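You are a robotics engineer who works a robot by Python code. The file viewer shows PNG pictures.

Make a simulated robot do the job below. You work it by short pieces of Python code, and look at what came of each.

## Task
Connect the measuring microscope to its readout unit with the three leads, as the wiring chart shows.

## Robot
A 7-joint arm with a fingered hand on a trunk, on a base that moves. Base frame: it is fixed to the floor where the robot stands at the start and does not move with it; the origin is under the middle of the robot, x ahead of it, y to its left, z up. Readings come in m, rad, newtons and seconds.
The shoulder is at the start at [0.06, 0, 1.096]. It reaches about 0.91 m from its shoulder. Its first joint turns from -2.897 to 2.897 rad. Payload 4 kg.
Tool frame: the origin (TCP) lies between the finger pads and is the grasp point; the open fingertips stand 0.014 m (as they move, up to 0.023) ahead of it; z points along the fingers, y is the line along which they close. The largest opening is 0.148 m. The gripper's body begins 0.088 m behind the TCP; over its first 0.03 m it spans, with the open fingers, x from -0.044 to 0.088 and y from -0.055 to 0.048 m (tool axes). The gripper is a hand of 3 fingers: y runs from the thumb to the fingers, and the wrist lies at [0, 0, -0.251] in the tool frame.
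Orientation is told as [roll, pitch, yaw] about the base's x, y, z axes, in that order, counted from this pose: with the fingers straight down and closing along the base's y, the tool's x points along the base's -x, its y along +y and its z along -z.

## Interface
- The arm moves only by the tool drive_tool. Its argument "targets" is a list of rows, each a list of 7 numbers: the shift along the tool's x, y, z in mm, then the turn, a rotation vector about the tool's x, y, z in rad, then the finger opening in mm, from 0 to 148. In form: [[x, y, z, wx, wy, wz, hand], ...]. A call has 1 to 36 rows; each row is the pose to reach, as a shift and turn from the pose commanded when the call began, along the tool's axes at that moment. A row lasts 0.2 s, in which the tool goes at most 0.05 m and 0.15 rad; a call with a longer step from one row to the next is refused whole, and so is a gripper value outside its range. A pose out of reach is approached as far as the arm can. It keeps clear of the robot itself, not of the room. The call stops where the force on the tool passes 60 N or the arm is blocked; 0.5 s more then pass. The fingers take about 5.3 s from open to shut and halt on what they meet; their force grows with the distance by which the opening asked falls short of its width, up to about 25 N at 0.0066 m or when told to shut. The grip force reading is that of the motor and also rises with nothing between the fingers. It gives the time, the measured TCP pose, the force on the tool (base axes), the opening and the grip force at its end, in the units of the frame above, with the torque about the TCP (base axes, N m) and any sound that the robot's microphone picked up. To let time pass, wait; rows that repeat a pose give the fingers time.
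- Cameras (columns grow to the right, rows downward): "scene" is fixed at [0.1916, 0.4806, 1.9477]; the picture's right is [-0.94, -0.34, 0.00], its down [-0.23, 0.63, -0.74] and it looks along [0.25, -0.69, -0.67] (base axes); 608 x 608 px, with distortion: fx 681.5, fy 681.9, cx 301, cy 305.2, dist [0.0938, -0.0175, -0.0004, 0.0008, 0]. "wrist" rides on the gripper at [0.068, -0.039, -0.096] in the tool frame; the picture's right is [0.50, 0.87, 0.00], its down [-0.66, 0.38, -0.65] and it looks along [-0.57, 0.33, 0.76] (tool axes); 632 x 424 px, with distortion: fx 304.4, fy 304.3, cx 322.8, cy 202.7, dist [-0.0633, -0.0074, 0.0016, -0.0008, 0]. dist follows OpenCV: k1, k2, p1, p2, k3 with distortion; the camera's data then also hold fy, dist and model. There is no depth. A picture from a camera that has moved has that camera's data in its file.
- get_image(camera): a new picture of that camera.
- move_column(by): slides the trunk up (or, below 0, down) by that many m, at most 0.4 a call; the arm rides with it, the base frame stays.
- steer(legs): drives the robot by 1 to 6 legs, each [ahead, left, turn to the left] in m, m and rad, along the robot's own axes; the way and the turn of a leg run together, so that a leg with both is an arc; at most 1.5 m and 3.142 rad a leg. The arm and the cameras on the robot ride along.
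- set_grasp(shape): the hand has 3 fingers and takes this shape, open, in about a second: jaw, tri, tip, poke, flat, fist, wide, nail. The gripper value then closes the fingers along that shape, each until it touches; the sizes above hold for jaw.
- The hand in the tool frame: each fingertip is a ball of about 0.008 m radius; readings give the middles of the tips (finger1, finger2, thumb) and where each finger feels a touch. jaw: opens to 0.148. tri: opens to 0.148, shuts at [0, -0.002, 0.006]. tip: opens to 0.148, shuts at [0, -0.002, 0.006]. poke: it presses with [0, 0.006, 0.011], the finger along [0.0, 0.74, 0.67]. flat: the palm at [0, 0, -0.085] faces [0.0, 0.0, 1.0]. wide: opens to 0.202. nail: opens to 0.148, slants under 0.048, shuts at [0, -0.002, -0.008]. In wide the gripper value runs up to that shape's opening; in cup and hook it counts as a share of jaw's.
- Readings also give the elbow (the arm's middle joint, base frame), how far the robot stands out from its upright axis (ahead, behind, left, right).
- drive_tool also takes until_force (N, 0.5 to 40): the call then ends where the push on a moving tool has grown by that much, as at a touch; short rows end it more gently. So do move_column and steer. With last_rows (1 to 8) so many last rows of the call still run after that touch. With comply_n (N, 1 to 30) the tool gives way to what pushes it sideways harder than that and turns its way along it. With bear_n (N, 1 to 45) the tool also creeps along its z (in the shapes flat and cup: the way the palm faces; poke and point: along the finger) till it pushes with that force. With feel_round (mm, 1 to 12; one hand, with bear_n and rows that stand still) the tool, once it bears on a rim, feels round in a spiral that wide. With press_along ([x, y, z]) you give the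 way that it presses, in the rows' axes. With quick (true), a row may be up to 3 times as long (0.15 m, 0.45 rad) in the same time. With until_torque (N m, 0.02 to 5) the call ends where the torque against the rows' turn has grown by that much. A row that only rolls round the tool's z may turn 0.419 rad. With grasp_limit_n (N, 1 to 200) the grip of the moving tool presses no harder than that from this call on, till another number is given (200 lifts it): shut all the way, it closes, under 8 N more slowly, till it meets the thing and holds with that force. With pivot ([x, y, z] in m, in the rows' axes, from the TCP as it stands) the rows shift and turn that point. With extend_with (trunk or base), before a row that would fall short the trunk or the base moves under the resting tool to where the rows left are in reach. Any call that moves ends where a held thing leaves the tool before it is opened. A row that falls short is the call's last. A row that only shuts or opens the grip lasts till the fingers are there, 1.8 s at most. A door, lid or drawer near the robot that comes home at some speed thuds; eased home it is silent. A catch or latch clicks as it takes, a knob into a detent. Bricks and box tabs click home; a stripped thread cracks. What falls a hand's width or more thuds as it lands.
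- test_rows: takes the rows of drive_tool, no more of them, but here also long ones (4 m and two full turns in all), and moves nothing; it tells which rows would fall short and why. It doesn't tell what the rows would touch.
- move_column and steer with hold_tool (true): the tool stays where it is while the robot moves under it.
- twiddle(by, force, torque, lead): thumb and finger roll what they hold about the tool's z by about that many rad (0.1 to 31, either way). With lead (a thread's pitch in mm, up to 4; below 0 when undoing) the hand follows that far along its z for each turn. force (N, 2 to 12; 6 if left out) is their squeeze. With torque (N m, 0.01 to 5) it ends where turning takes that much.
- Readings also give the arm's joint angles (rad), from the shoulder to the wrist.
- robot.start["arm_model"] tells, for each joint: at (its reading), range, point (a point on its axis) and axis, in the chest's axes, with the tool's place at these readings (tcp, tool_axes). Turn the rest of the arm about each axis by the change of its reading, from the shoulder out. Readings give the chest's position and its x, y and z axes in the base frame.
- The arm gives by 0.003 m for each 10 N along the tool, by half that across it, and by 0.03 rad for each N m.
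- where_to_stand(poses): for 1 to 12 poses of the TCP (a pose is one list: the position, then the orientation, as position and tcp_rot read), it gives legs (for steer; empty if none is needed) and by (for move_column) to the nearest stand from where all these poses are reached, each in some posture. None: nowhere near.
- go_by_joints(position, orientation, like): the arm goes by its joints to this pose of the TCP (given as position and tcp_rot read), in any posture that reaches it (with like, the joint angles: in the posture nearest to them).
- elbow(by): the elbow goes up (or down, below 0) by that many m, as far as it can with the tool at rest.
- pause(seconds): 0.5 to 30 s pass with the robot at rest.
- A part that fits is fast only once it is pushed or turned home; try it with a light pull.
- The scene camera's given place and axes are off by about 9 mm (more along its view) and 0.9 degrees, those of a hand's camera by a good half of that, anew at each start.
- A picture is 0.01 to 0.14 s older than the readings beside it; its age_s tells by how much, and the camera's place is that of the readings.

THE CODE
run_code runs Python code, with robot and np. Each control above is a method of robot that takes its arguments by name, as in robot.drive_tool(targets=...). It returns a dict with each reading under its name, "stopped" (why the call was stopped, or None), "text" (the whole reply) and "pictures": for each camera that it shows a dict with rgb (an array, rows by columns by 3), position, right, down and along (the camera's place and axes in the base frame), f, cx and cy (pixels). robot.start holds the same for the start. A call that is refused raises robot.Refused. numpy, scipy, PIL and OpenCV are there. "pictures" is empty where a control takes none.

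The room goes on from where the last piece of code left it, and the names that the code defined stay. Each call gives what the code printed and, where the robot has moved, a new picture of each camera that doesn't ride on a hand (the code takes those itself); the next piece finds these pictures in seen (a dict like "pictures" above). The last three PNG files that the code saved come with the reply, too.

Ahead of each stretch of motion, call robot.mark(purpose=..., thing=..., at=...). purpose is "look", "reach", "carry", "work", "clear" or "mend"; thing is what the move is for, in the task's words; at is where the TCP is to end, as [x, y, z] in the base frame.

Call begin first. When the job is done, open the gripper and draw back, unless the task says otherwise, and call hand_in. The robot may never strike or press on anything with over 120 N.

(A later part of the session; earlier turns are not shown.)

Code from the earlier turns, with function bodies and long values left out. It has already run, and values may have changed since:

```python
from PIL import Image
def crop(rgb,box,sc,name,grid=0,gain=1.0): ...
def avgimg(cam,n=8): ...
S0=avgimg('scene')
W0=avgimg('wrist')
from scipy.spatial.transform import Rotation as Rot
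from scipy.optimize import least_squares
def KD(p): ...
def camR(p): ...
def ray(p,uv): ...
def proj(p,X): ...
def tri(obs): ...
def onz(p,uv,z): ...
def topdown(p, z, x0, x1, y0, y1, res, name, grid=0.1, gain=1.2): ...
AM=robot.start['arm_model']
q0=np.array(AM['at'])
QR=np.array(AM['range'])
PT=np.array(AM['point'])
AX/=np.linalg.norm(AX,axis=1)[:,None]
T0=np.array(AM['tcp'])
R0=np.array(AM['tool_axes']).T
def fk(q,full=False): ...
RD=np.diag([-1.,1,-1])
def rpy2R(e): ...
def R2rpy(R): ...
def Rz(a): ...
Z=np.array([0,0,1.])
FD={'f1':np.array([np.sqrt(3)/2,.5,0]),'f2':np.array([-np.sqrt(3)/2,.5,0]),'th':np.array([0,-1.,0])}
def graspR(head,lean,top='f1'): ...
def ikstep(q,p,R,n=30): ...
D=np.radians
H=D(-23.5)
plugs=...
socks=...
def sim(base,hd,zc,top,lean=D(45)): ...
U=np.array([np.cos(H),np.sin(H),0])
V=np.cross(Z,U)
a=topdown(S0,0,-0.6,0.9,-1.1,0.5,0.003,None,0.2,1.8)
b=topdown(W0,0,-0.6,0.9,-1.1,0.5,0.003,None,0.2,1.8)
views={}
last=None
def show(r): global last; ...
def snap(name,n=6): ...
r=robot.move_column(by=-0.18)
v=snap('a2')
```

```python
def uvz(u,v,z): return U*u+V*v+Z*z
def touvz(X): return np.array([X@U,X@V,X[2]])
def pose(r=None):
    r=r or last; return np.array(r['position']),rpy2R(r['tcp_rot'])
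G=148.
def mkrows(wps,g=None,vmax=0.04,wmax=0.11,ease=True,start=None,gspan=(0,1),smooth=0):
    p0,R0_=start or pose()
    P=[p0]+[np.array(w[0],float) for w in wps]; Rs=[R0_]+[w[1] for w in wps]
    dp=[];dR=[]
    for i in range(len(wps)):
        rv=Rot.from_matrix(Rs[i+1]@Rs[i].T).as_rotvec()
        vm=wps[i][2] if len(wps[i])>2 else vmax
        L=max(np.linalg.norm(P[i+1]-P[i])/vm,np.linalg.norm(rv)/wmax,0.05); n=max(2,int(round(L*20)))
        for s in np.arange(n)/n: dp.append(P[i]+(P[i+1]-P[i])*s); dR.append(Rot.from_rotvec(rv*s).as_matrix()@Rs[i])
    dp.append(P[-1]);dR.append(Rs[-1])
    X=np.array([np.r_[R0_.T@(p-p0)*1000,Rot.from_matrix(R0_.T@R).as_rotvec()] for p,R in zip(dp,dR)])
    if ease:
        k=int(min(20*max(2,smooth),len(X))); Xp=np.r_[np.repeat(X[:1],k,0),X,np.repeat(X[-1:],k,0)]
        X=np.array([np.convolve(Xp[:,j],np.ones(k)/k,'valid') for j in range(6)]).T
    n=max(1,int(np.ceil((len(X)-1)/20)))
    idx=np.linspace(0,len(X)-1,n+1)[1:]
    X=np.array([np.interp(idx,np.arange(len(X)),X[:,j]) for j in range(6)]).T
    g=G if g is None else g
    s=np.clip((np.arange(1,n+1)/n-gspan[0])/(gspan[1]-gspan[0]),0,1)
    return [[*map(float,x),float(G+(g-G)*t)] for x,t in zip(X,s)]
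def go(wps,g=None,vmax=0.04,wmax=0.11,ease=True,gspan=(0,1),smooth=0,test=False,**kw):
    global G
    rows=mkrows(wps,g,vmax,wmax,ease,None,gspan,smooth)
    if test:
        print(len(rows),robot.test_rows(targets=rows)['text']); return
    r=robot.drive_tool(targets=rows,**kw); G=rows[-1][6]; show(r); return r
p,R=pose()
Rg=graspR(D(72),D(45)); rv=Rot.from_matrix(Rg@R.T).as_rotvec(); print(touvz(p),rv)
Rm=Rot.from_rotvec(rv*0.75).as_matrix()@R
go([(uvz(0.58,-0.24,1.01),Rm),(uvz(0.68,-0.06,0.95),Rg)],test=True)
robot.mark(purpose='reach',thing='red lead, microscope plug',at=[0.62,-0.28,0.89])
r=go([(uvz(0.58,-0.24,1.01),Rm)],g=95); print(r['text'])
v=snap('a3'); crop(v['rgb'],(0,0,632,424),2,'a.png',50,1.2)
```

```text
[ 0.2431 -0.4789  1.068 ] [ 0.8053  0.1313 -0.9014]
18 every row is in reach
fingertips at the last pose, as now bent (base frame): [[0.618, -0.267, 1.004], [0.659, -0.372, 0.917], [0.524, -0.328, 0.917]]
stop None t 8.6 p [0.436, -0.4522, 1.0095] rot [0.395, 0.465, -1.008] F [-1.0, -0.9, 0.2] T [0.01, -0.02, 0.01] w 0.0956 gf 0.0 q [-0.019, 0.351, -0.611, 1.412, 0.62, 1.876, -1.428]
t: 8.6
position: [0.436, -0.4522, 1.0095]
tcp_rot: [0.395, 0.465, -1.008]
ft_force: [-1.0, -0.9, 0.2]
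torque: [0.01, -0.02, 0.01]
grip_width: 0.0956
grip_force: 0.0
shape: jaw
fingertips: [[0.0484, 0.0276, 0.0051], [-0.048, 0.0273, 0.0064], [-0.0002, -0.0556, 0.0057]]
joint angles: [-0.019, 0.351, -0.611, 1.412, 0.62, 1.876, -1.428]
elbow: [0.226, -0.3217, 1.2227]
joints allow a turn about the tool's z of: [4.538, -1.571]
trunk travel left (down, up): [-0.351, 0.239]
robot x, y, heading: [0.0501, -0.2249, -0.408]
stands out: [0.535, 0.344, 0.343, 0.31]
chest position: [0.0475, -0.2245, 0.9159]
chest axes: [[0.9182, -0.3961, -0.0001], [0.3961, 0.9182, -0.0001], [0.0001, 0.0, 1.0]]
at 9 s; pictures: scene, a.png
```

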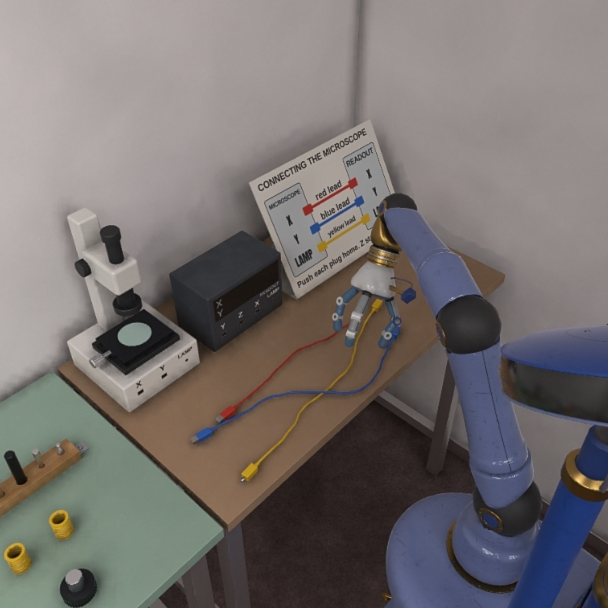

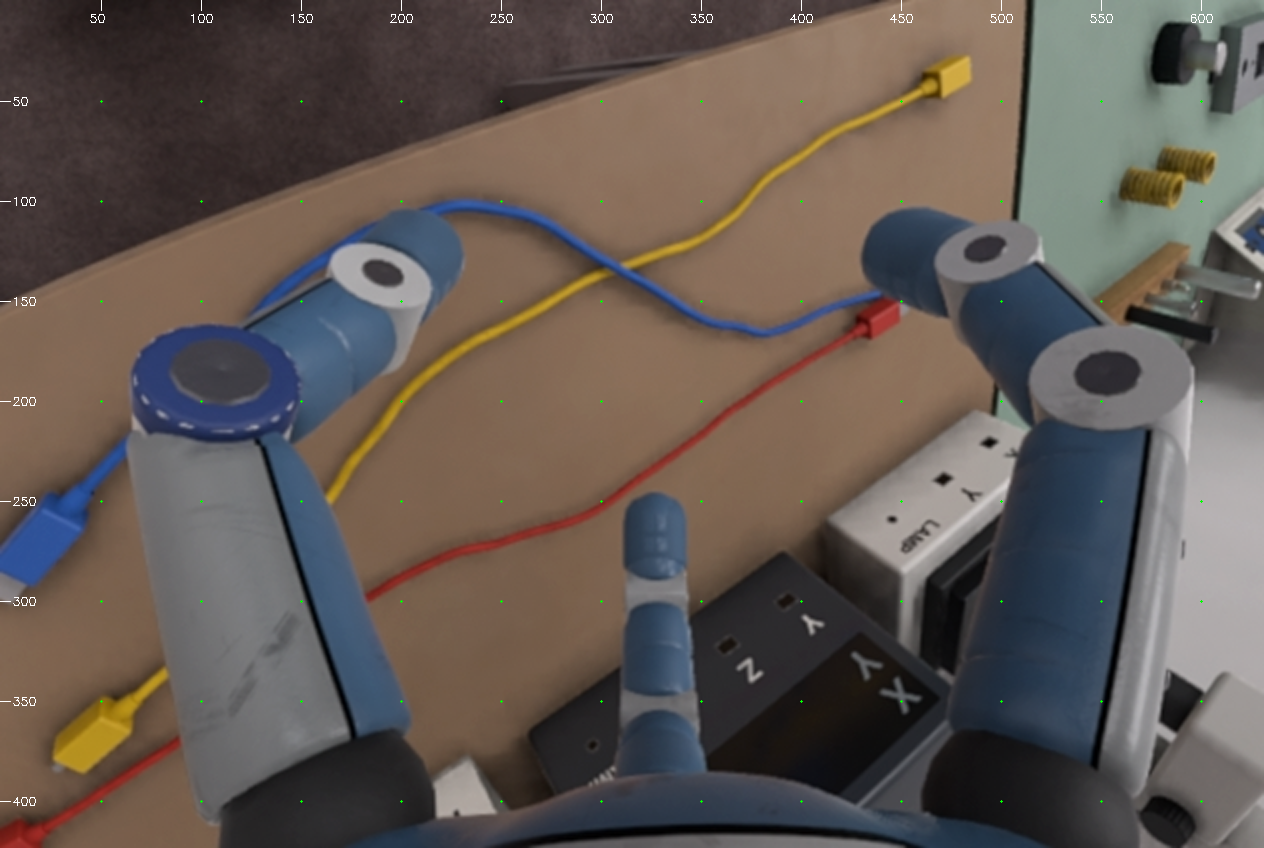

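```python
S3=avgimg('scene',5); r3=last
r=go([(uvz(0.68,-0.065,0.95),Rg)],g=60,vmax=0.03); print(r['fingertips'])
v=snap('a4'); S4=avgimg('scene',5); crop(v['rgb'],(0,0,632,424),2,'a.png',50,1.2)
```

```text
stop None t 11.0 p [0.5982, -0.3315, 0.9503] rot [0.459, 0.659, -1.206] F [-0.5, -0.7, 0.0] T [0.0, -0.02, -0.01] w 0.0583 gf 0.1 q [-0.22, 0.524, -0.492, 1.414, 0.965, 1.613, -1.002]
[[0.0331, 0.0189, 0.0071], [-0.0319, 0.0191, 0.0061], [0.0, -0.0382, 0.0065]]
at 11 s; pictures: scene, a.png
```

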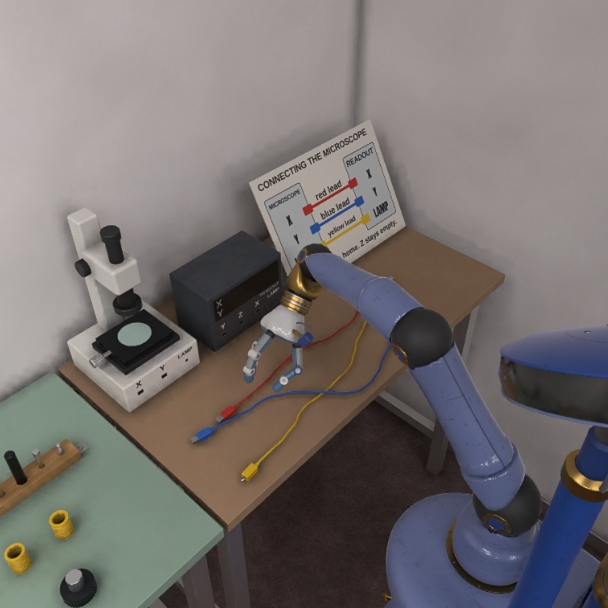

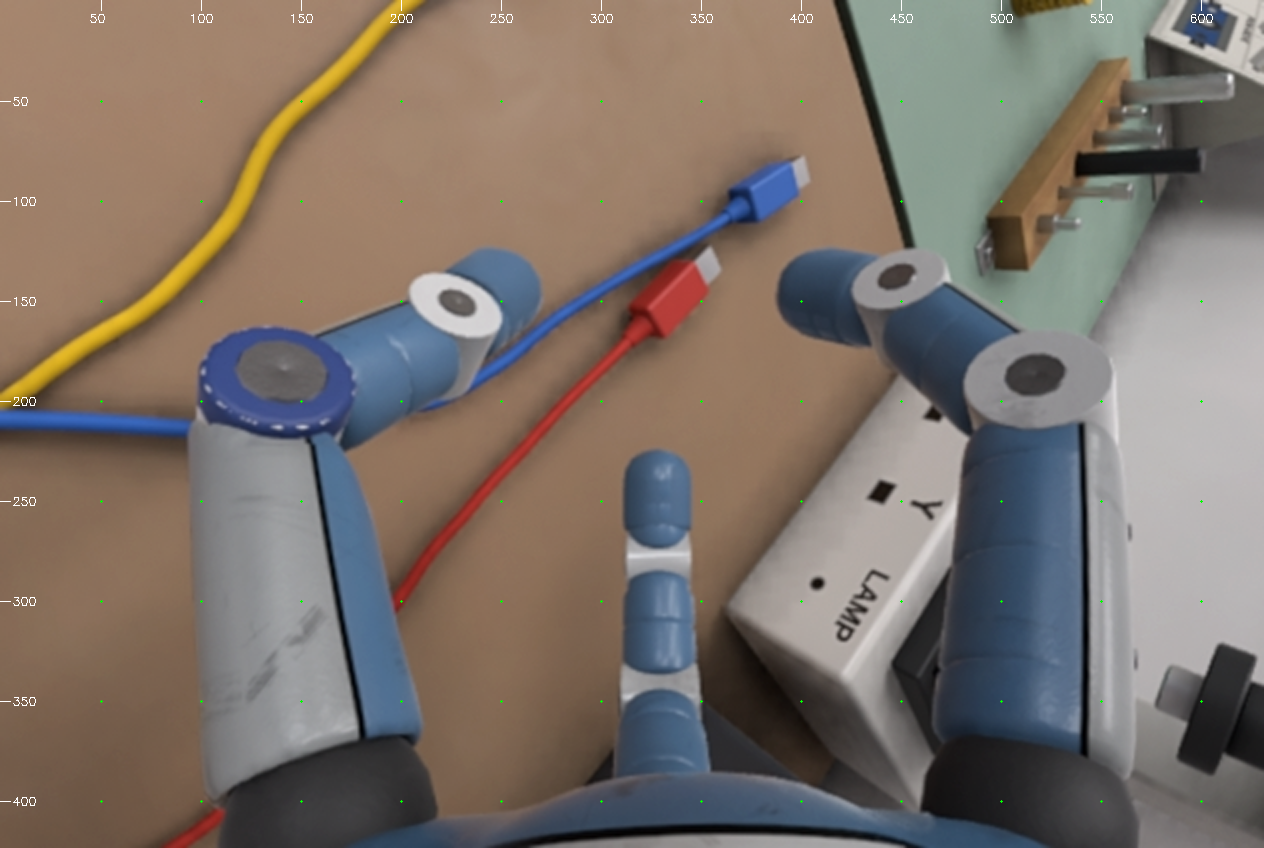

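```python
crop(views['a4']['rgb'],(290,65,420,190),9,'a.png',10,1.3)
crop(views['a4']['rgb'],(350,190,490,350),7,'b.png',10,1.3)
a=crop(views['a3']['rgb'],(0,225,100,424),6,None,10,1.5); b=crop(views['a3']['rgb'],(255,225,420,424),6,None,10,2.2)
Image.fromarray(np.hstack([a,b])).save('c.png')
```

```text
at 11 s; pictures: a.png, b.png, c.png
```

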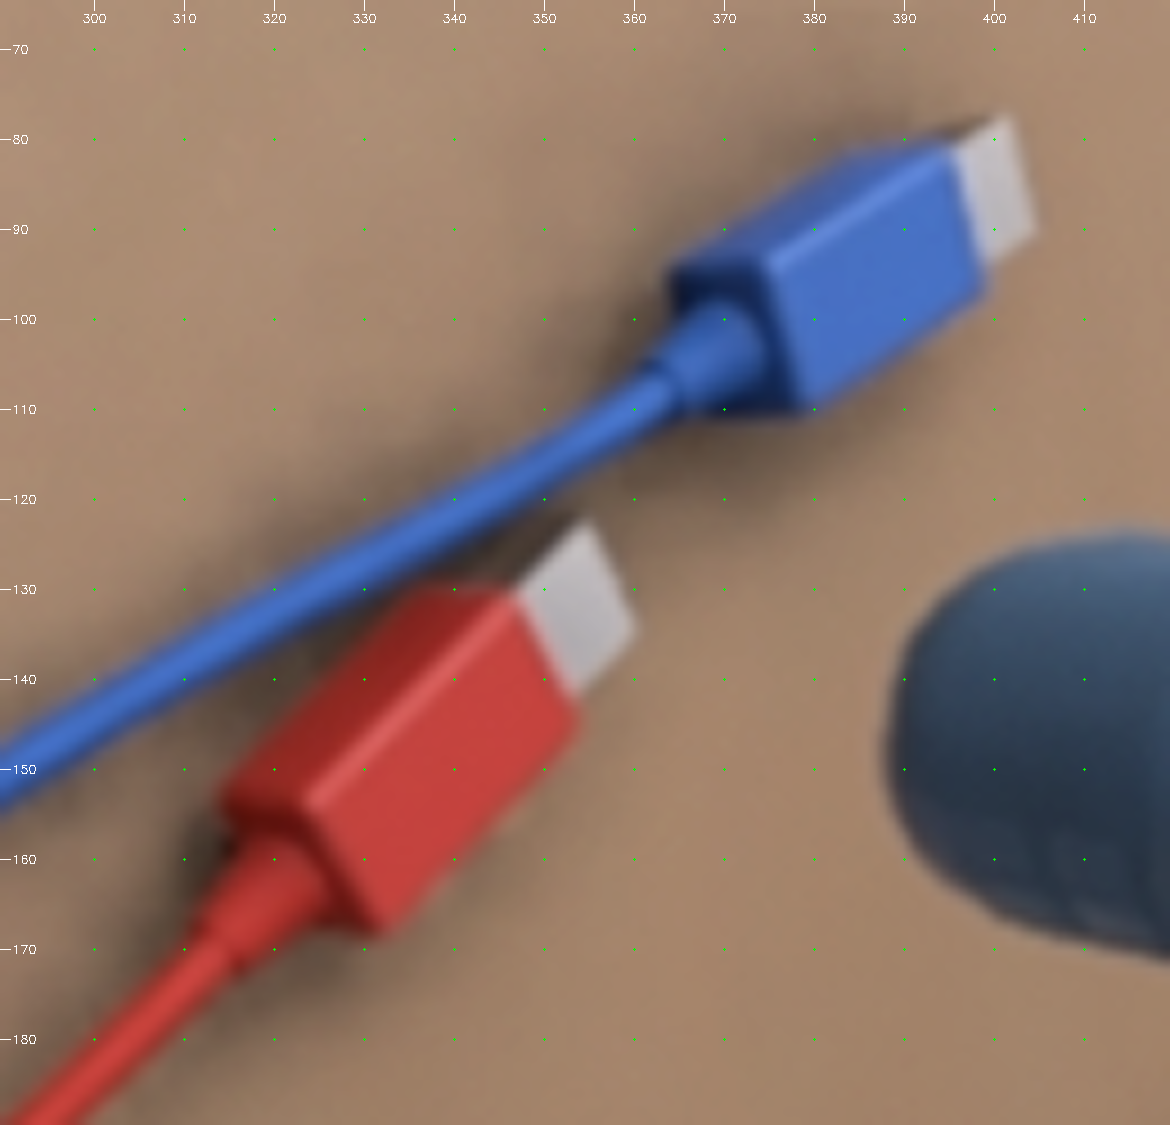

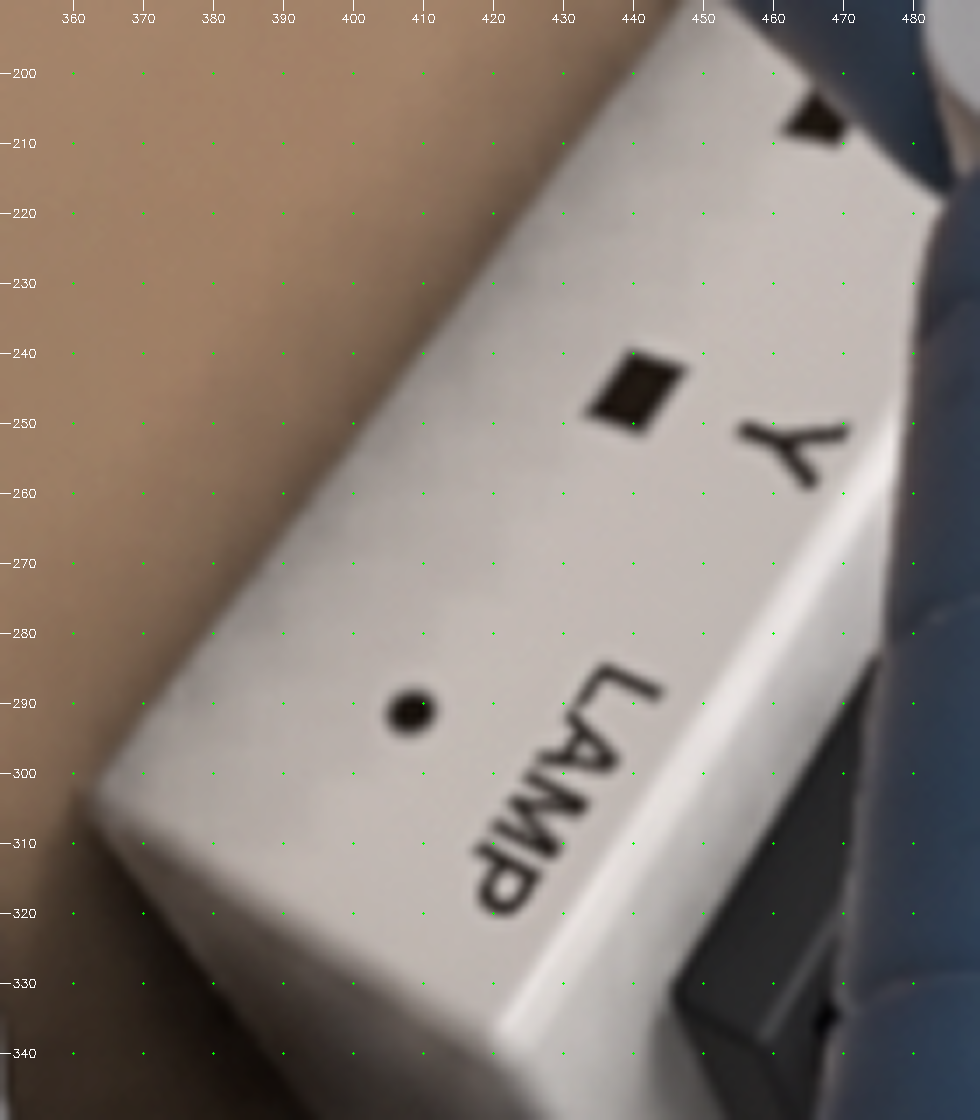

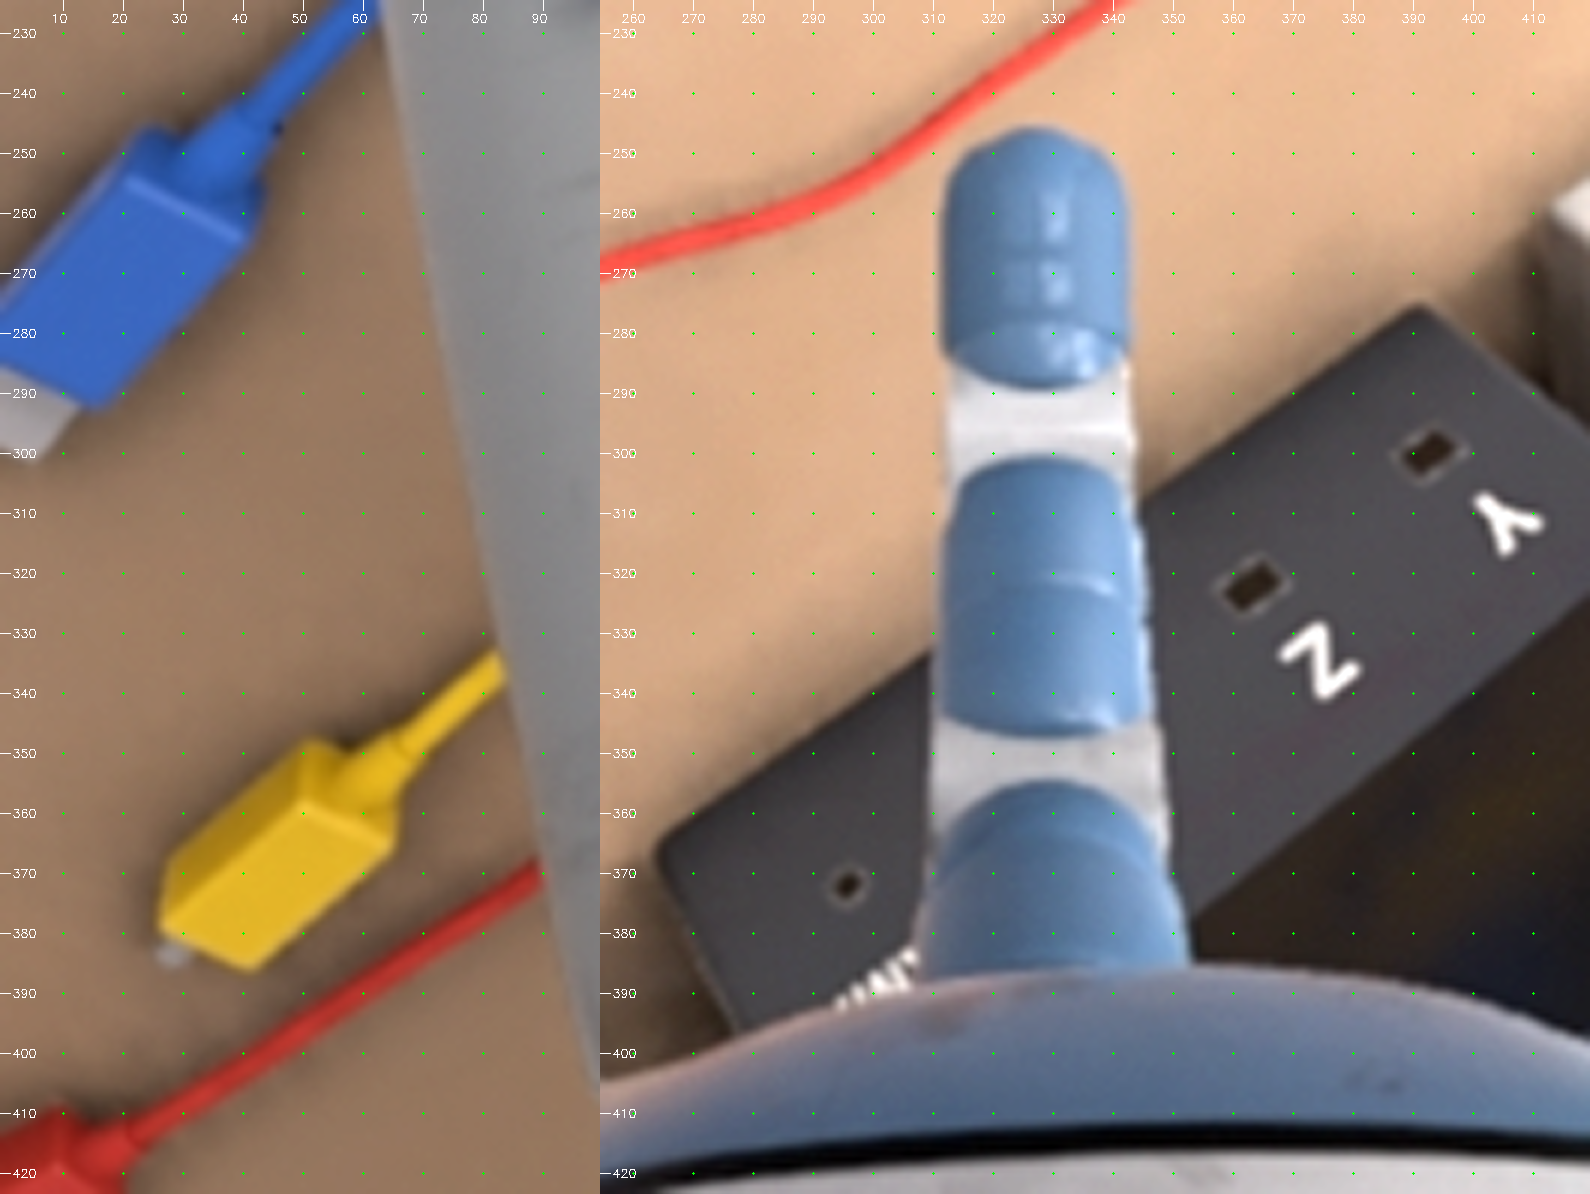

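```python
W0['last']={k:v for k,v in robot.start.items() if k!='pictures'}; W0['rgbf']=W0['rgb'].astype(np.float32); views['a0']=W0
S0['rgbf']=S0['rgb'].astype(np.float32)
a=crop(views['a1']['rgb'],(170,190,460,360),5,'a.png',10,1.8)
a=crop(views['a2']['rgb'],(185,260,480,400),5,'b.png',10,1.8)
a=crop(views['a3']['rgb'],(400,20,520,300),5,'c.png',10,1.4)
```

```text
at 11 s; pictures: a.png, b.png, c.png
```

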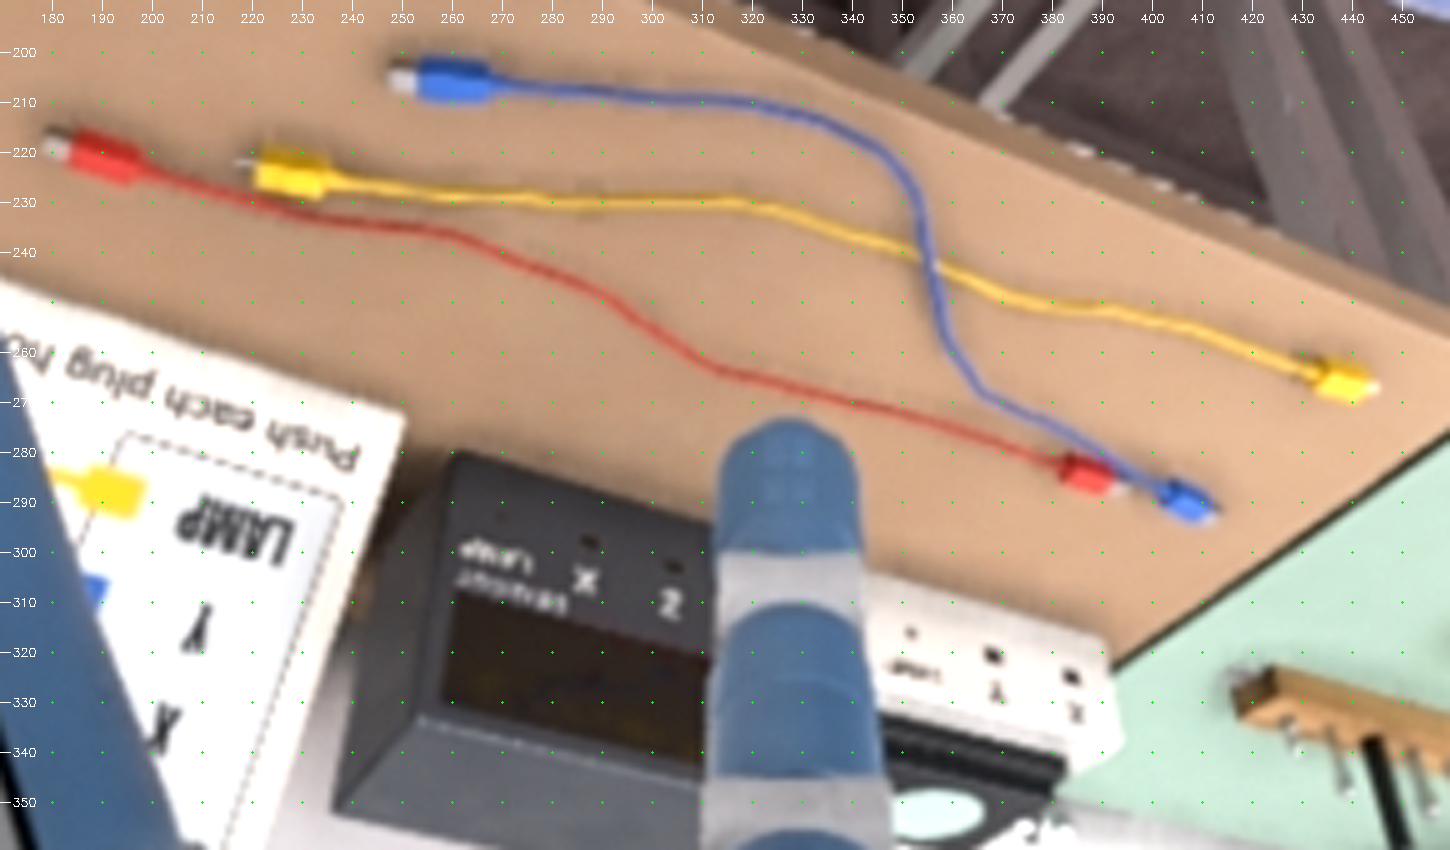

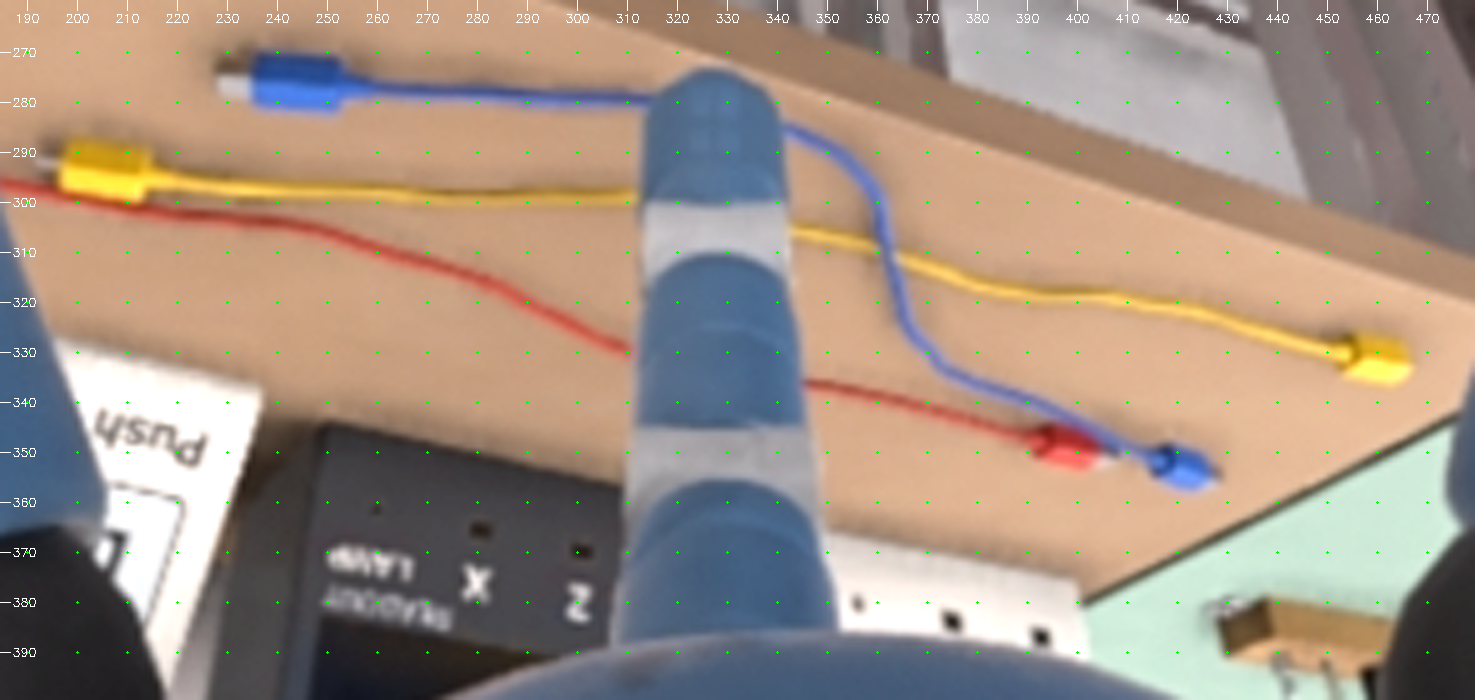

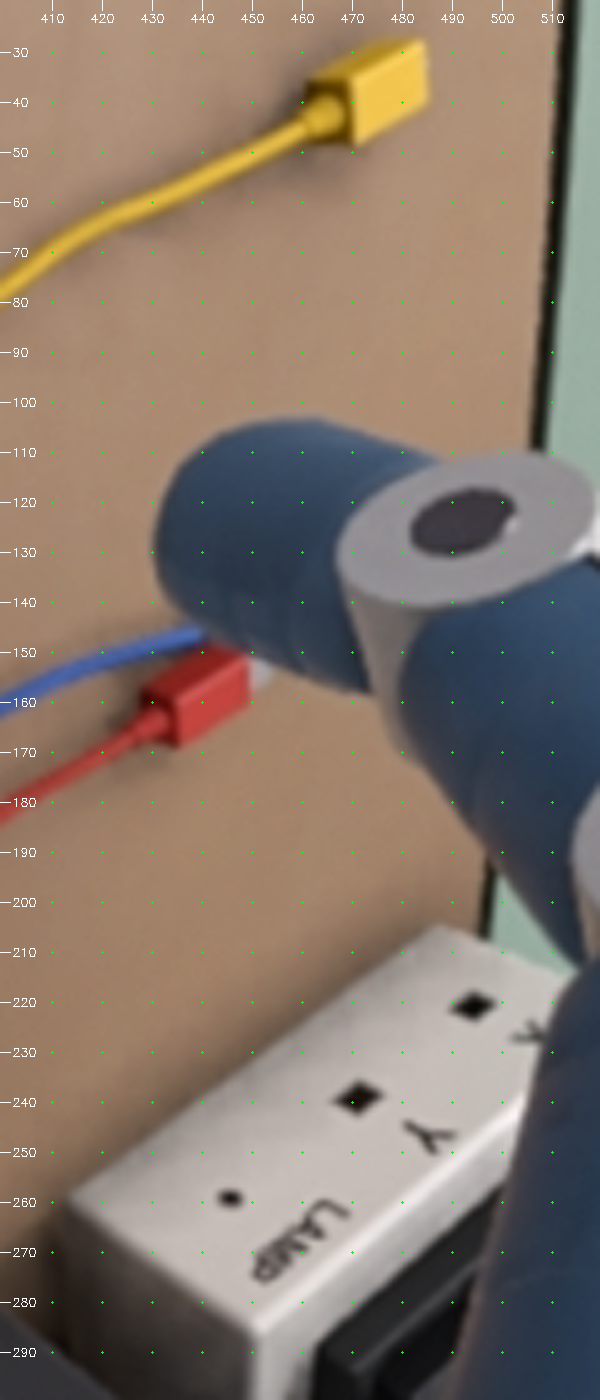

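```python
def blob(v,uv,rad,sign=-1):
    g=v['rgbf'].mean(2); c=np.array(uv,float)
    for it in range(4):
        x0,y0=int(c[0]-rad-3),int(c[1]-rad-3); n=int(2*rad+8)
        sub=g[y0:y0+n,x0:x0+n]; yy,xx=np.mgrid[y0:y0+sub.shape[0],x0:x0+sub.shape[1]]; d=np.hypot(xx-c[0],yy-c[1])
        bg=np.median(sub[(d>rad)&(d<rad+1.6)]); w=sign*(sub-bg)*(d<=rad); w=np.clip(w-0.15*w.max(),0,0.7*w.max())
        c=np.array([(w*xx).sum(),(w*yy).sum()])/w.sum()
    return c
views['S']=S0
OBS=[]  # (view,name,uv,sigma)
def addb(vn,name,uv,rad,sign=-1,sg=0.2):
    c=blob(views[vn],uv,rad,sign); OBS.append((vn,name,c,sg))
    if np.linalg.norm(c-uv)>1: print('moved',vn,name,uv,c)
for vn,L in {'S':[('mX',(140,391.5),4.5),('mY',(163.7,375),4.5),('mL',(186,359.5),3),('rY',(223.5,333.3),3.5),('rZ',(240.5,321.3),3.5),('rX',(257,310),3.5),('rL',(273.3,299.2),2),('mYl',(161.8,367),4)],
 'a0':[('mX',(204,293),4),('mY',(185.7,283),4),('rL',(63.7,212.3),2.5)],
 'a1':[('mX',(383.8,324.7),3.3),('mY',(368,320.5),3.3),('mL',(351.7,316.2),2.5),('rX',(287.4,297.8),3.2),('rZ',(304.5,302.8),3.2),('mYl',(368.8,328),3.5)],
 'a2':[('mX',(392.8,387),3.3),('mY',(375,383.7),3.5),('mL',(356,380.2),2.7),('rX',(280.7,365.6),3.5),('rZ',(300.8,369.7),3.5),('rL',(259.7,361.3),2.2)],
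 'a3':[('mX',(494,220.7),6),('mY',(471,239.2),6.5),('mL',(445.7,259.2),4),('rY',(392.6,299.8),6),('rZ',(363,322),6),('rL',(295.7,372),3.2),('mYl',(485.5,247),6.5)],
 'a4':[('mY',(440.4,245.5),10),('mL',(408.2,291.3),6),('mYl',(463.5,253.3),10)]}.items():
    for n,uv,rad in L: addb(vn,n,uv,rad)
for vn,L in {'S':[('rYl',(222.6,325.6),4),('rZl',(240,314),4),('rXl',(256.5,303),4)],'a1':[('rXl',(286.7,305.5),4),('rZl',(303.7,310.2),4)],'a2':[('rXl',(279.8,376.2),5),('rZl',(300.3,380),5)],'a3':[('rYl',(405.5,311.5),8),('rZl',(374.3,334.6),8)]}.items():
    for n,uv,rad in L: addb(vn,n,uv,rad,+1)
# plug observations: (view, plug, local coords in half-dims, uv, sigma)
POBS=[('a4','redA',(-1,1,1),(323,154.3),.5),('a4','redA',(-1,-1,1),(332,169),.5),('a4','redA',(1,1,1),(346.7,129.7),.5),('a4','redA',(1,-1,1),(355,144.7),.5),('a4','redA',(-1,1,-1),(313,153.7),.6),('a4','redA',(1,1,-1),(336,129.3),.6),
('a4','blueA',(-1,1,1),(374.3,93.3),.5),('a4','blueA',(-1,-1,1),(379,111),.5),('a4','blueA',(1,1,1),(395.3,80),.5),('a4','blueA',(1,-1,1),(399.5,97.3),.5),('a4','blueA',(-1,1,-1),(362.7,94.3),.6),('a4','blueA',(1,1,-1),(383.8,81.3),.6),
('a3','redA',(-1,1,1),(434.3,159.8),.5),('a3','redA',(-1,-1,1),(435.6,169.3),.5),('a3','redA',(1,-1,1),(450,160.3),.5),('a3','redA',(-1,1,-1),(427.3,157),.6),
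('a3','yelA',(-1,1,1),(470,35.8),.5),('a3','yelA',(-1,-1,1),(470.4,49),.5),('a3','yelA',(1,-1,1),(485.2,39.8),.5),('a3','yelA',(1,1,1),(485,26.8),.5),('a3','yelA',(-1,1,-1),(460.5,35.8),.6),
('a3','yelB',(-1,-1,1),(50.3,357.3),.5),('a3','yelB',(-1,1,1),(65.8,365.2),.5),('a3','yelB',(1,1,1),(41.7,386.8),.5),('a3','yelB',(1,-1,1),(25.3,379.8),.5),('a3','yelB',(-1,-1,-1),(51.5,347),.6),('a3','yelB',(1,-1,-1),(27.3,368.5),.6),
('a3','blueB',(-1,-1,1),(20.3,253),.5),('a3','blueB',(-1,1,1),(42,264.3),.5),('a3','blueB',(1,1,1),(16,293.5),.5),('a3','blueB',(-1,-1,-1),(24,244.5),.6),
('a1','redB',(0,0,0),(190.3,220.8),.5),('a1','yelB',(0,0,0),(227.8,224),.5),('a1','blueB',(0,0,0),(260,205.6),.5),('a1','redA',(0,0,0),(387,284),.5),('a1','blueA',(0,0,0),(406.6,290),.5),('a1','yelA',(0,0,0),(438,265.8),.5),
('a2','yelB',(0,0,0),(205.3,293.8),.5),('a2','blueB',(0,0,0),(244,276.2),.5),('a2','redA',(0,0,0),(397.7,349),.5),('a2','blueA',(0,0,0),(420.7,353),.5),('a2','yelA',(0,0,0),(460,331.5),.5),
('S','redA',(0,0,0),(227.3,411.8),.5),('S','blueA',(0,0,0),(203.6,434.2),.5),('S','yelA',(0,0,0),(249,471.3),.5),('S','redB',(0,0,0),(385.7,283),.5),('S','yelB',(0,0,0),(376.5,304.7),.5),('S','blueB',(0,0,0),(394.7,331.6),.5)]
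PN=['redA','blueA','yelA','blueB','yelB','redB']
# nominal mount
ms=[];mr=[]
for k in ['a0','a1','a2','a3','a4']:
    v=views[k];p,R=pose(v['last']); ms.append(R.T@(v['position']-p)); mr.append(R.T@camR(v))
print(np.array(ms)); M0=np.mean(ms,0); MR0=Rot.from_matrix(mr).mean().as_matrix(); print([Rot.from_matrix(MR0.T@m).as_rotvec() for m in mr])
for k in ['a2','a3','a4']:
    v=views[k];p,R=pose(v['last']); print(proj(v,p+np.array(v['last']['fingertips'])@R.T))
a=crop(views['a4']['rgb'],(200,110,440,280),6,'a.png',10,1.4)
```

```text
[[ 0.0674 -0.0381 -0.0956]
 [ 0.0669 -0.0402 -0.0977]
 [ 0.067  -0.0387 -0.0958]
 [ 0.0678 -0.0376 -0.0969]
 [ 0.0673 -0.0379 -0.0973]]
[array([-0.0003, -0.0004,  0.0009]), array([-0.0006,  0.0021, -0.0005]), array([-0.002 ,  0.0017, -0.0003]), array([ 0.0023, -0.0017, -0.0003]), array([ 0.0006, -0.0017,  0.0002])]
[[523.794   92.0912]
 [323.2713 292.1847]
 [117.8302  91.1896]]
[[450.9779 123.9329]
 [320.1353 264.3282]
 [189.0403 124.3181]]
[[406.0557 140.3598]
 [322.7759 240.845 ]
 [235.4616 141.3873]]
at 11 s; pictures: a.png
```

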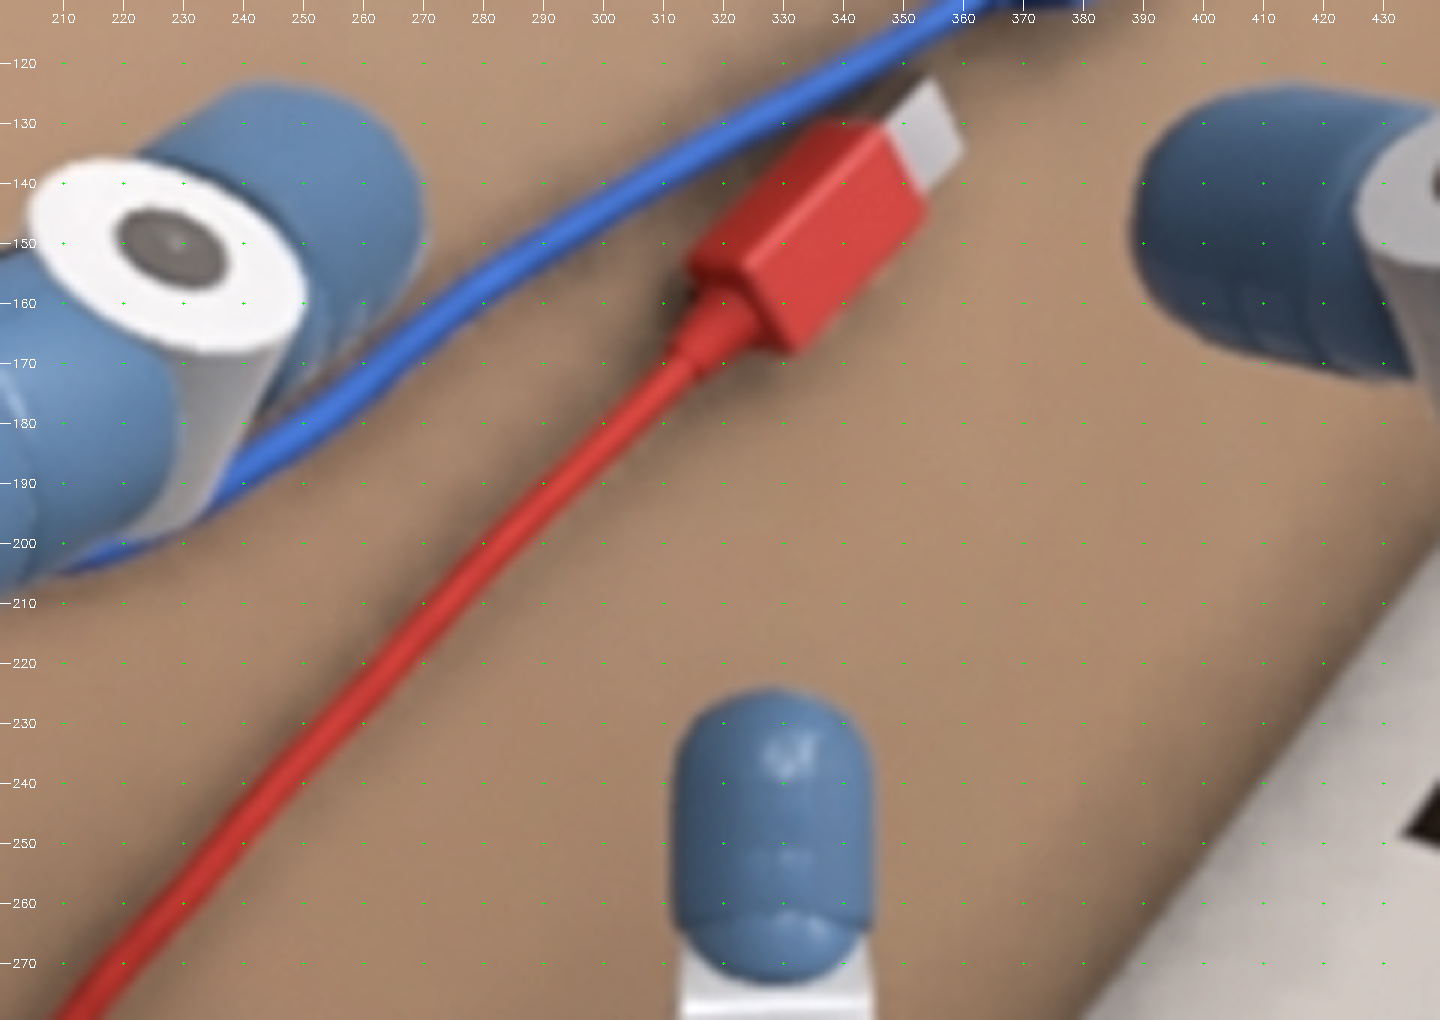

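```python
def pcam(v,c):
    c=np.atleast_2d(c); n=c[:,:2]/c[:,2:]; r2=(n**2).sum(1); k1,k2,p1,p2,k3=v['dist']; f=1+k1*r2+k2*r2**2
    return np.stack([v['f']*(n[:,0]*f+2*p1*n[:,0]*n[:,1]+p2*(r2+2*n[:,0]**2))+v['cx'],v['fy']*(n[:,1]*f+p1*(r2+2*n[:,1]**2)+2*p2*n[:,0]*n[:,1])+v['cy']],1)
FOBS=[(FD['f1']*0.0379+Z*0.0062,(409.8,145.8)),(FD['th']*0.0379+Z*0.0062,(248.3,145.3)),(FD['f2']*0.0379+Z*0.0062,(328.1,240.6)),
      (FD['f2']*0.0555+Z*0.006,(327,261.2)),(FD['f2']*0.0815+Z*0.006,(327.2,287.2)),(FD['f1']*0.0555+Z*0.006,(454.5,127.3))]
NAMES=sorted(set(o[1] for o in OBS))
PTS={n:tri([(views[o[0]],o[2]) for o in OBS if o[1]==n])[0] for n in NAMES}
PL={k:np.r_[plugs[k][0],D(plugs[k][1])] for k in PN}
CAL=dict(m=np.zeros(6),dim=np.array([.03,.018,.012]),dimy=np.array([.03,.018,.014]),zt=0.87); VD={}
def ba(verbose=True,sr=(0.0006,0.0012),sc=(0.0006,0.0012)):
    global NAMES
    NAMES=sorted(set(o[1] for o in OBS)); vns=sorted(set(o[0] for o in OBS)|set(o[0] for o in POBS))
    x0=np.r_[CAL['m'],CAL['dim'],CAL['dimy'],CAL['zt'],np.concatenate([PTS[n] for n in NAMES]),np.concatenate([PL[k] for k in PL]),np.concatenate([VD.get(k,np.zeros(6)) for k in vns])]
    pre={}
    for k in vns:
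        v=views[k]
        if k=='S': pre[k]=(v['position'],camR(v),None)
        else:
            R=camR(v)@MR0.T; p=v['position']-R@M0; p2,R2=pose(v['last']); pre[k]=(p,R,np.r_[p2-p,Rot.from_matrix(R2@R.T).as_rotvec()])
    def un(x):
        i=13; P={n:x[i+3*j:i+3*j+3] for j,n in enumerate(NAMES)}; i+=3*len(NAMES)
        Q={n:x[i+3*j:i+3*j+3] for j,n in enumerate(PL)}; i+=3*len(PL)
        return x[:6],x[6:9],x[9:12],x[12],P,Q,{n:x[i+6*j:i+6*j+6] for j,n in enumerate(vns)}
    def res(x,det=False):
        m,dim,dimy,zt,P,Q,W=un(x); out=[m[:3]/0.004,m[3:]/0.008]; C={}; MR=MR0@Rot.from_rotvec(m[3:]).as_matrix(); M=M0+m[:3]
        for k in vns:
            p,R,d=pre[k]; p=p+W[k][:3]; R=Rot.from_rotvec(W[k][3:]).as_matrix()@R
            if k=='S': C[k]=(p,R); out+=[W[k][:3]/0.01,W[k][3:]/0.015]
            else:
                C[k]=(p+R@M,R@MR); out+=[W[k][:3]/sc[0],W[k][3:]/sc[1],(W[k]-d)[:3]/sr[0],(W[k]-d)[3:]/sr[1]]
        for vn,n,uv,sg in OBS:
            e=pcam(views[vn],(P[n]-C[vn][0])@C[vn][1])[0]-uv; out.append(e/sg)
            if det and np.abs(e).max()>2*sg: print(vn,n,e)
        for vn,n,l,uv,sg in POBS:
            dd=dimy if n[0]=='y' else dim
            X=np.r_[Q[n][:2],zt+dd[2]/2]+Rz(Q[n][2])@(np.array(l)*dd/2)
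            e=pcam(views[vn],(X-C[vn][0])@C[vn][1])[0]-uv; out.append(e/sg)
            if det and np.abs(e).max()>2*sg: print(vn,n,l,e)
        for X,uv in FOBS:
            e=pcam(views['a4'],(X-M)@MR)[0]-uv; out.append(e/1.2)
            if det: print('f',e)
        return np.concatenate(out)
    s=least_squares(res,x0,loss='soft_l1',f_scale=2,x_scale=0.001)
    m,dim,dimy,zt,P,Q,W=un(s.x); sd=un(np.sqrt(np.diag(np.linalg.pinv(s.jac.T@s.jac))))
    CAL.update(m=m,dim=dim,dimy=dimy,zt=zt); PTS.update(P); PL.update(Q); VD.update(W)
    if verbose:
        res(s.x,True); print('cost',s.cost,len(s.fun),len(s.x)); print('m',m,sd[0]); print(dim,dimy,zt,sd[3])
        for n in P: print(n,P[n],touvz(P[n]),sd[4][n])
        for n in Q: print(n,Q[n][:2],np.degrees(Q[n][2]),sd[5][n])
        for n in W: print(n,W[n],pre[n][2])
ba()
```

```text
code13:45: RuntimeWarning: invalid value encountered in sqrt
  m,dim,dimy,zt,P,Q,W=un(s.x); sd=un(np.sqrt(np.diag(np.linalg.pinv(s.jac.T@s.jac))))
f [1.0815 0.0138]
f [-0.0544  0.1868]
f [-0.2137 -0.5077]
f [0.457  0.0482]
f [-0.2923  0.0188]
f [-0.7459 -0.3877]
cost 37.40503295164941 264 100
m [ 0.0023 -0.0054 -0.0038 -0.0106  0.003  -0.0001] [0.0004 0.0004 0.0006 0.0009 0.0009 0.0015]
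[0.029  0.0151 0.0125] [0.0299 0.0152 0.0122] 0.8584658205747884 0.0008568663490362578
mL [ 0.7862 -0.3619  0.8953] [ 0.8653 -0.0184  0.8953] [0.0012 0.0006 0.0009]
mX [ 0.8317 -0.2511  0.8954] [0.8629 0.1014 0.8954] [0.0013 0.0007 0.0009]
mY [ 0.8087 -0.3065  0.8954] [0.8638 0.0414 0.8954] [0.0013 0.0006 0.0009]
mYl [ 0.8094 -0.3065  0.9196] [0.8645 0.0417 0.9196] [0.0013 0.0006 0.0008]
rL [ 0.6854 -0.6052  0.8957] [ 0.8699 -0.2817  0.8957] [0.0012 0.0006 0.001 ]
rX [ 0.706  -0.5572  0.8952] [ 0.8696 -0.2295  0.8952] [0.0012 0.0006 0.001 ]
rXl [ 0.7064 -0.5573  0.9183] [ 0.87   -0.2294  0.9183] [0.0012 0.0006 0.0009]
rY [ 0.7451 -0.461   0.8956] [ 0.8671 -0.1256  0.8956] [0.0012 0.0006 0.0009]
rYl [ 0.7455 -0.461   0.9198] [ 0.8675 -0.1255  0.9198] [0.0012 0.0006 0.0009]
rZ [ 0.7258 -0.509   0.8954] [ 0.8686 -0.1774  0.8954] [0.0012 0.0006 0.0009]
rZl [ 0.7258 -0.5091  0.9186] [ 0.8686 -0.1775  0.9186] [0.0012 0.0006 0.0009]
redA [ 0.6553 -0.2843] 69.85375744140242 [0.0009 0.0005 0.0113]
blueA [ 0.6763 -0.2202] 58.428831663424944 [0.001  0.0007 0.0124]
yelA [ 0.5571 -0.1717] 75.00651394643856 [0.001  0.0009 0.0175]
blueB [ 0.3968 -0.6298] -91.16860214291874 [0.0008 0.0006 0.0129]
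yelB [ 0.4613 -0.7043] -98.34696854290122 [0.0009 0.0008 0.0127]
redB [ 0.4621 -0.7889] -92.4175558050797 [0.0015 0.0012    nan]
S [ 0.002   0.0071  0.0079 -0.0033 -0.0106  0.0136] None
a0 [ 0.0001 -0.0004  0.0009 -0.0008 -0.0007 -0.0001] [ 0.0001 -0.0003  0.0011 -0.0004  0.0001  0.001 ]
a1 [ 0.0001  0.0011 -0.0004 -0.0002 -0.0004 -0.0004] [ 0.0003  0.0015 -0.0011 -0.0014  0.0004 -0.0018]
a2 [-0.0003  0.0002 -0.     -0.0008  0.0019  0.0001] [-0.0004  0.      0.0007 -0.0013  0.0019 -0.0013]
a3 [ 0.0005 -0.0006 -0.0002  0.0004 -0.0018 -0.0007] [-0.0002 -0.0006 -0.0005  0.     -0.0028 -0.0008]
a4 [-0.0007  0.0003 -0.0005  0.0003 -0.0006 -0.0001] [-0.0003  0.0004 -0.0005  0.0001 -0.0018  0.0002]
at 11 s; pictures: none, as the robot has not moved
```

```python
def toolpose(k):
    v=views[k]; R=camR(v)@MR0.T; p=v['position']-R@M0
    if k in VD: d=VD[k]
    else:
        p2,R2=pose(v['last']); d=0.5*np.r_[p2-p,Rot.from_matrix(R2@R.T).as_rotvec()]
    return p+d[:3],Rot.from_rotvec(d[3:]).as_matrix()@R
def cal(k):
    if isinstance(k,dict) or k=='S':
        v=dict(views['S'] if isinstance(k,str) else k); p=v['position']+VD['S'][:3]; R=Rot.from_rotvec(VD['S'][3:]).as_matrix()@camR(v)
    else:
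        v=dict(views[k]); p,R=toolpose(k); m=CAL['m']; p=p+R@(M0+m[:3]); R=R@MR0@Rot.from_rotvec(m[3:]).as_matrix()
    v.update(position=p,right=R[:,0],down=R[:,1],along=R[:,2]); return v
ZT=CAL['zt']; H=D(-22.4); U=np.array([np.cos(H),np.sin(H),0]);V=np.cross(Z,U)
c=cal('a4'); Pc=np.r_[PL['redA'][:2],ZT]; Rp=Rz(PL['redA'][2])
for uv in [(290,151),(300,144.3),(310,138),(320,132.3),(330,127.3),(340,122),(350,116),(270,166),(250,184)]: print(Rp.T@(onz(c,uv,ZT+0.003)-Pc)*1000)
for z in [0.0085,0.0095,0.0105]: print([Rp.T@(onz(c,uv,ZT+z)-Pc)*1000 for uv in [(354.8,121.7),(360.7,134.7)]])
def onplane(p,uv,X0,n):
    o,d=ray(p,uv); return o+d*((X0-o)@n)/(d@n)
for uv in [(439.8,239),(448.3,242.2),(441.4,252.3),(432.5,249)]: print(touvz(onplane(c,uv,PTS['mY'],U)-PTS['mY'])*1000)
topdown(c,ZT+0.003,0.58,0.75,-0.40,-0.18,0.00025,'a.png',0.02)
topdown(cal('S'),ZT+0.003,0.2,1.0,-0.95,0.0,0.001,'b.png',0.1)
for n,uv in {'tFL':(229,525),'tFR':(505,274)}.items(): print(n,touvz(onz(cal('S'),uv,ZT)))
for k in PL: print(k,touvz(np.r_[PL[k][:2],0]),np.degrees(PL[k][2]-H))
for k in PTS: print(k,touvz(PTS[k]))
```

```text
[-30.4381  23.3327   3.    ]
[-20.9281  21.582    3.    ]
[-11.2305  19.5436   3.    ]
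[-1.4107 17.0791  3.    ]
[ 8.5114 14.0957  3.    ]
[19.0202 11.1741  3.    ]
[30.3389  8.5747  3.    ]
[-49.1616  25.8308   3.    ]
[-68.0065  26.6737   3.    ]
[array([27.8069,  4.8484,  8.5   ]), array([27.0864, -7.6001,  8.5   ])]
[array([27.0478,  5.4184,  9.5   ]), array([26.3312, -6.9618,  9.5   ])]
[array([26.2886,  5.9883, 10.5   ]), array([25.5761, -6.3234, 10.5   ])]
[-0.      7.3386 -4.8548]
[-0.      6.8404  5.2132]
[ 0.     -7.0753  5.251 ]
[-0.     -6.9606 -5.0861]
tFL [0.5301 0.1503 0.8585]
tFR [ 0.5347 -0.7861  0.8585]
redA [ 0.7142 -0.0132  0.    ] 92.25375744140243
blueA [0.7092 0.0541 0.    ] 80.82883166342495
yelA [0.5805 0.0535 0.    ] 97.40651394643855
blueB [ 0.6069 -0.4311  0.    ] -68.76860214291875
yelB [ 0.6949 -0.4754  0.    ] -75.94696854290122
redB [ 0.7279 -0.5533  0.    ] -70.01755580507971
mL [ 0.8647 -0.035   0.8953]
mX [0.8646 0.0848 0.8954]
mY [0.8645 0.0248 0.8954]
mYl [0.8651 0.0251 0.9196]
rL [ 0.8643 -0.2983  0.8957]
rX [ 0.8651 -0.2461  0.8952]
rXl [ 0.8655 -0.246   0.9183]
rY [ 0.8645 -0.1423  0.8956]
rYl [ 0.865  -0.1421  0.9198]
rZ [ 0.865  -0.1941  0.8954]
rZl [ 0.865  -0.1941  0.9186]
at 11 s; pictures: a.png, b.png
```

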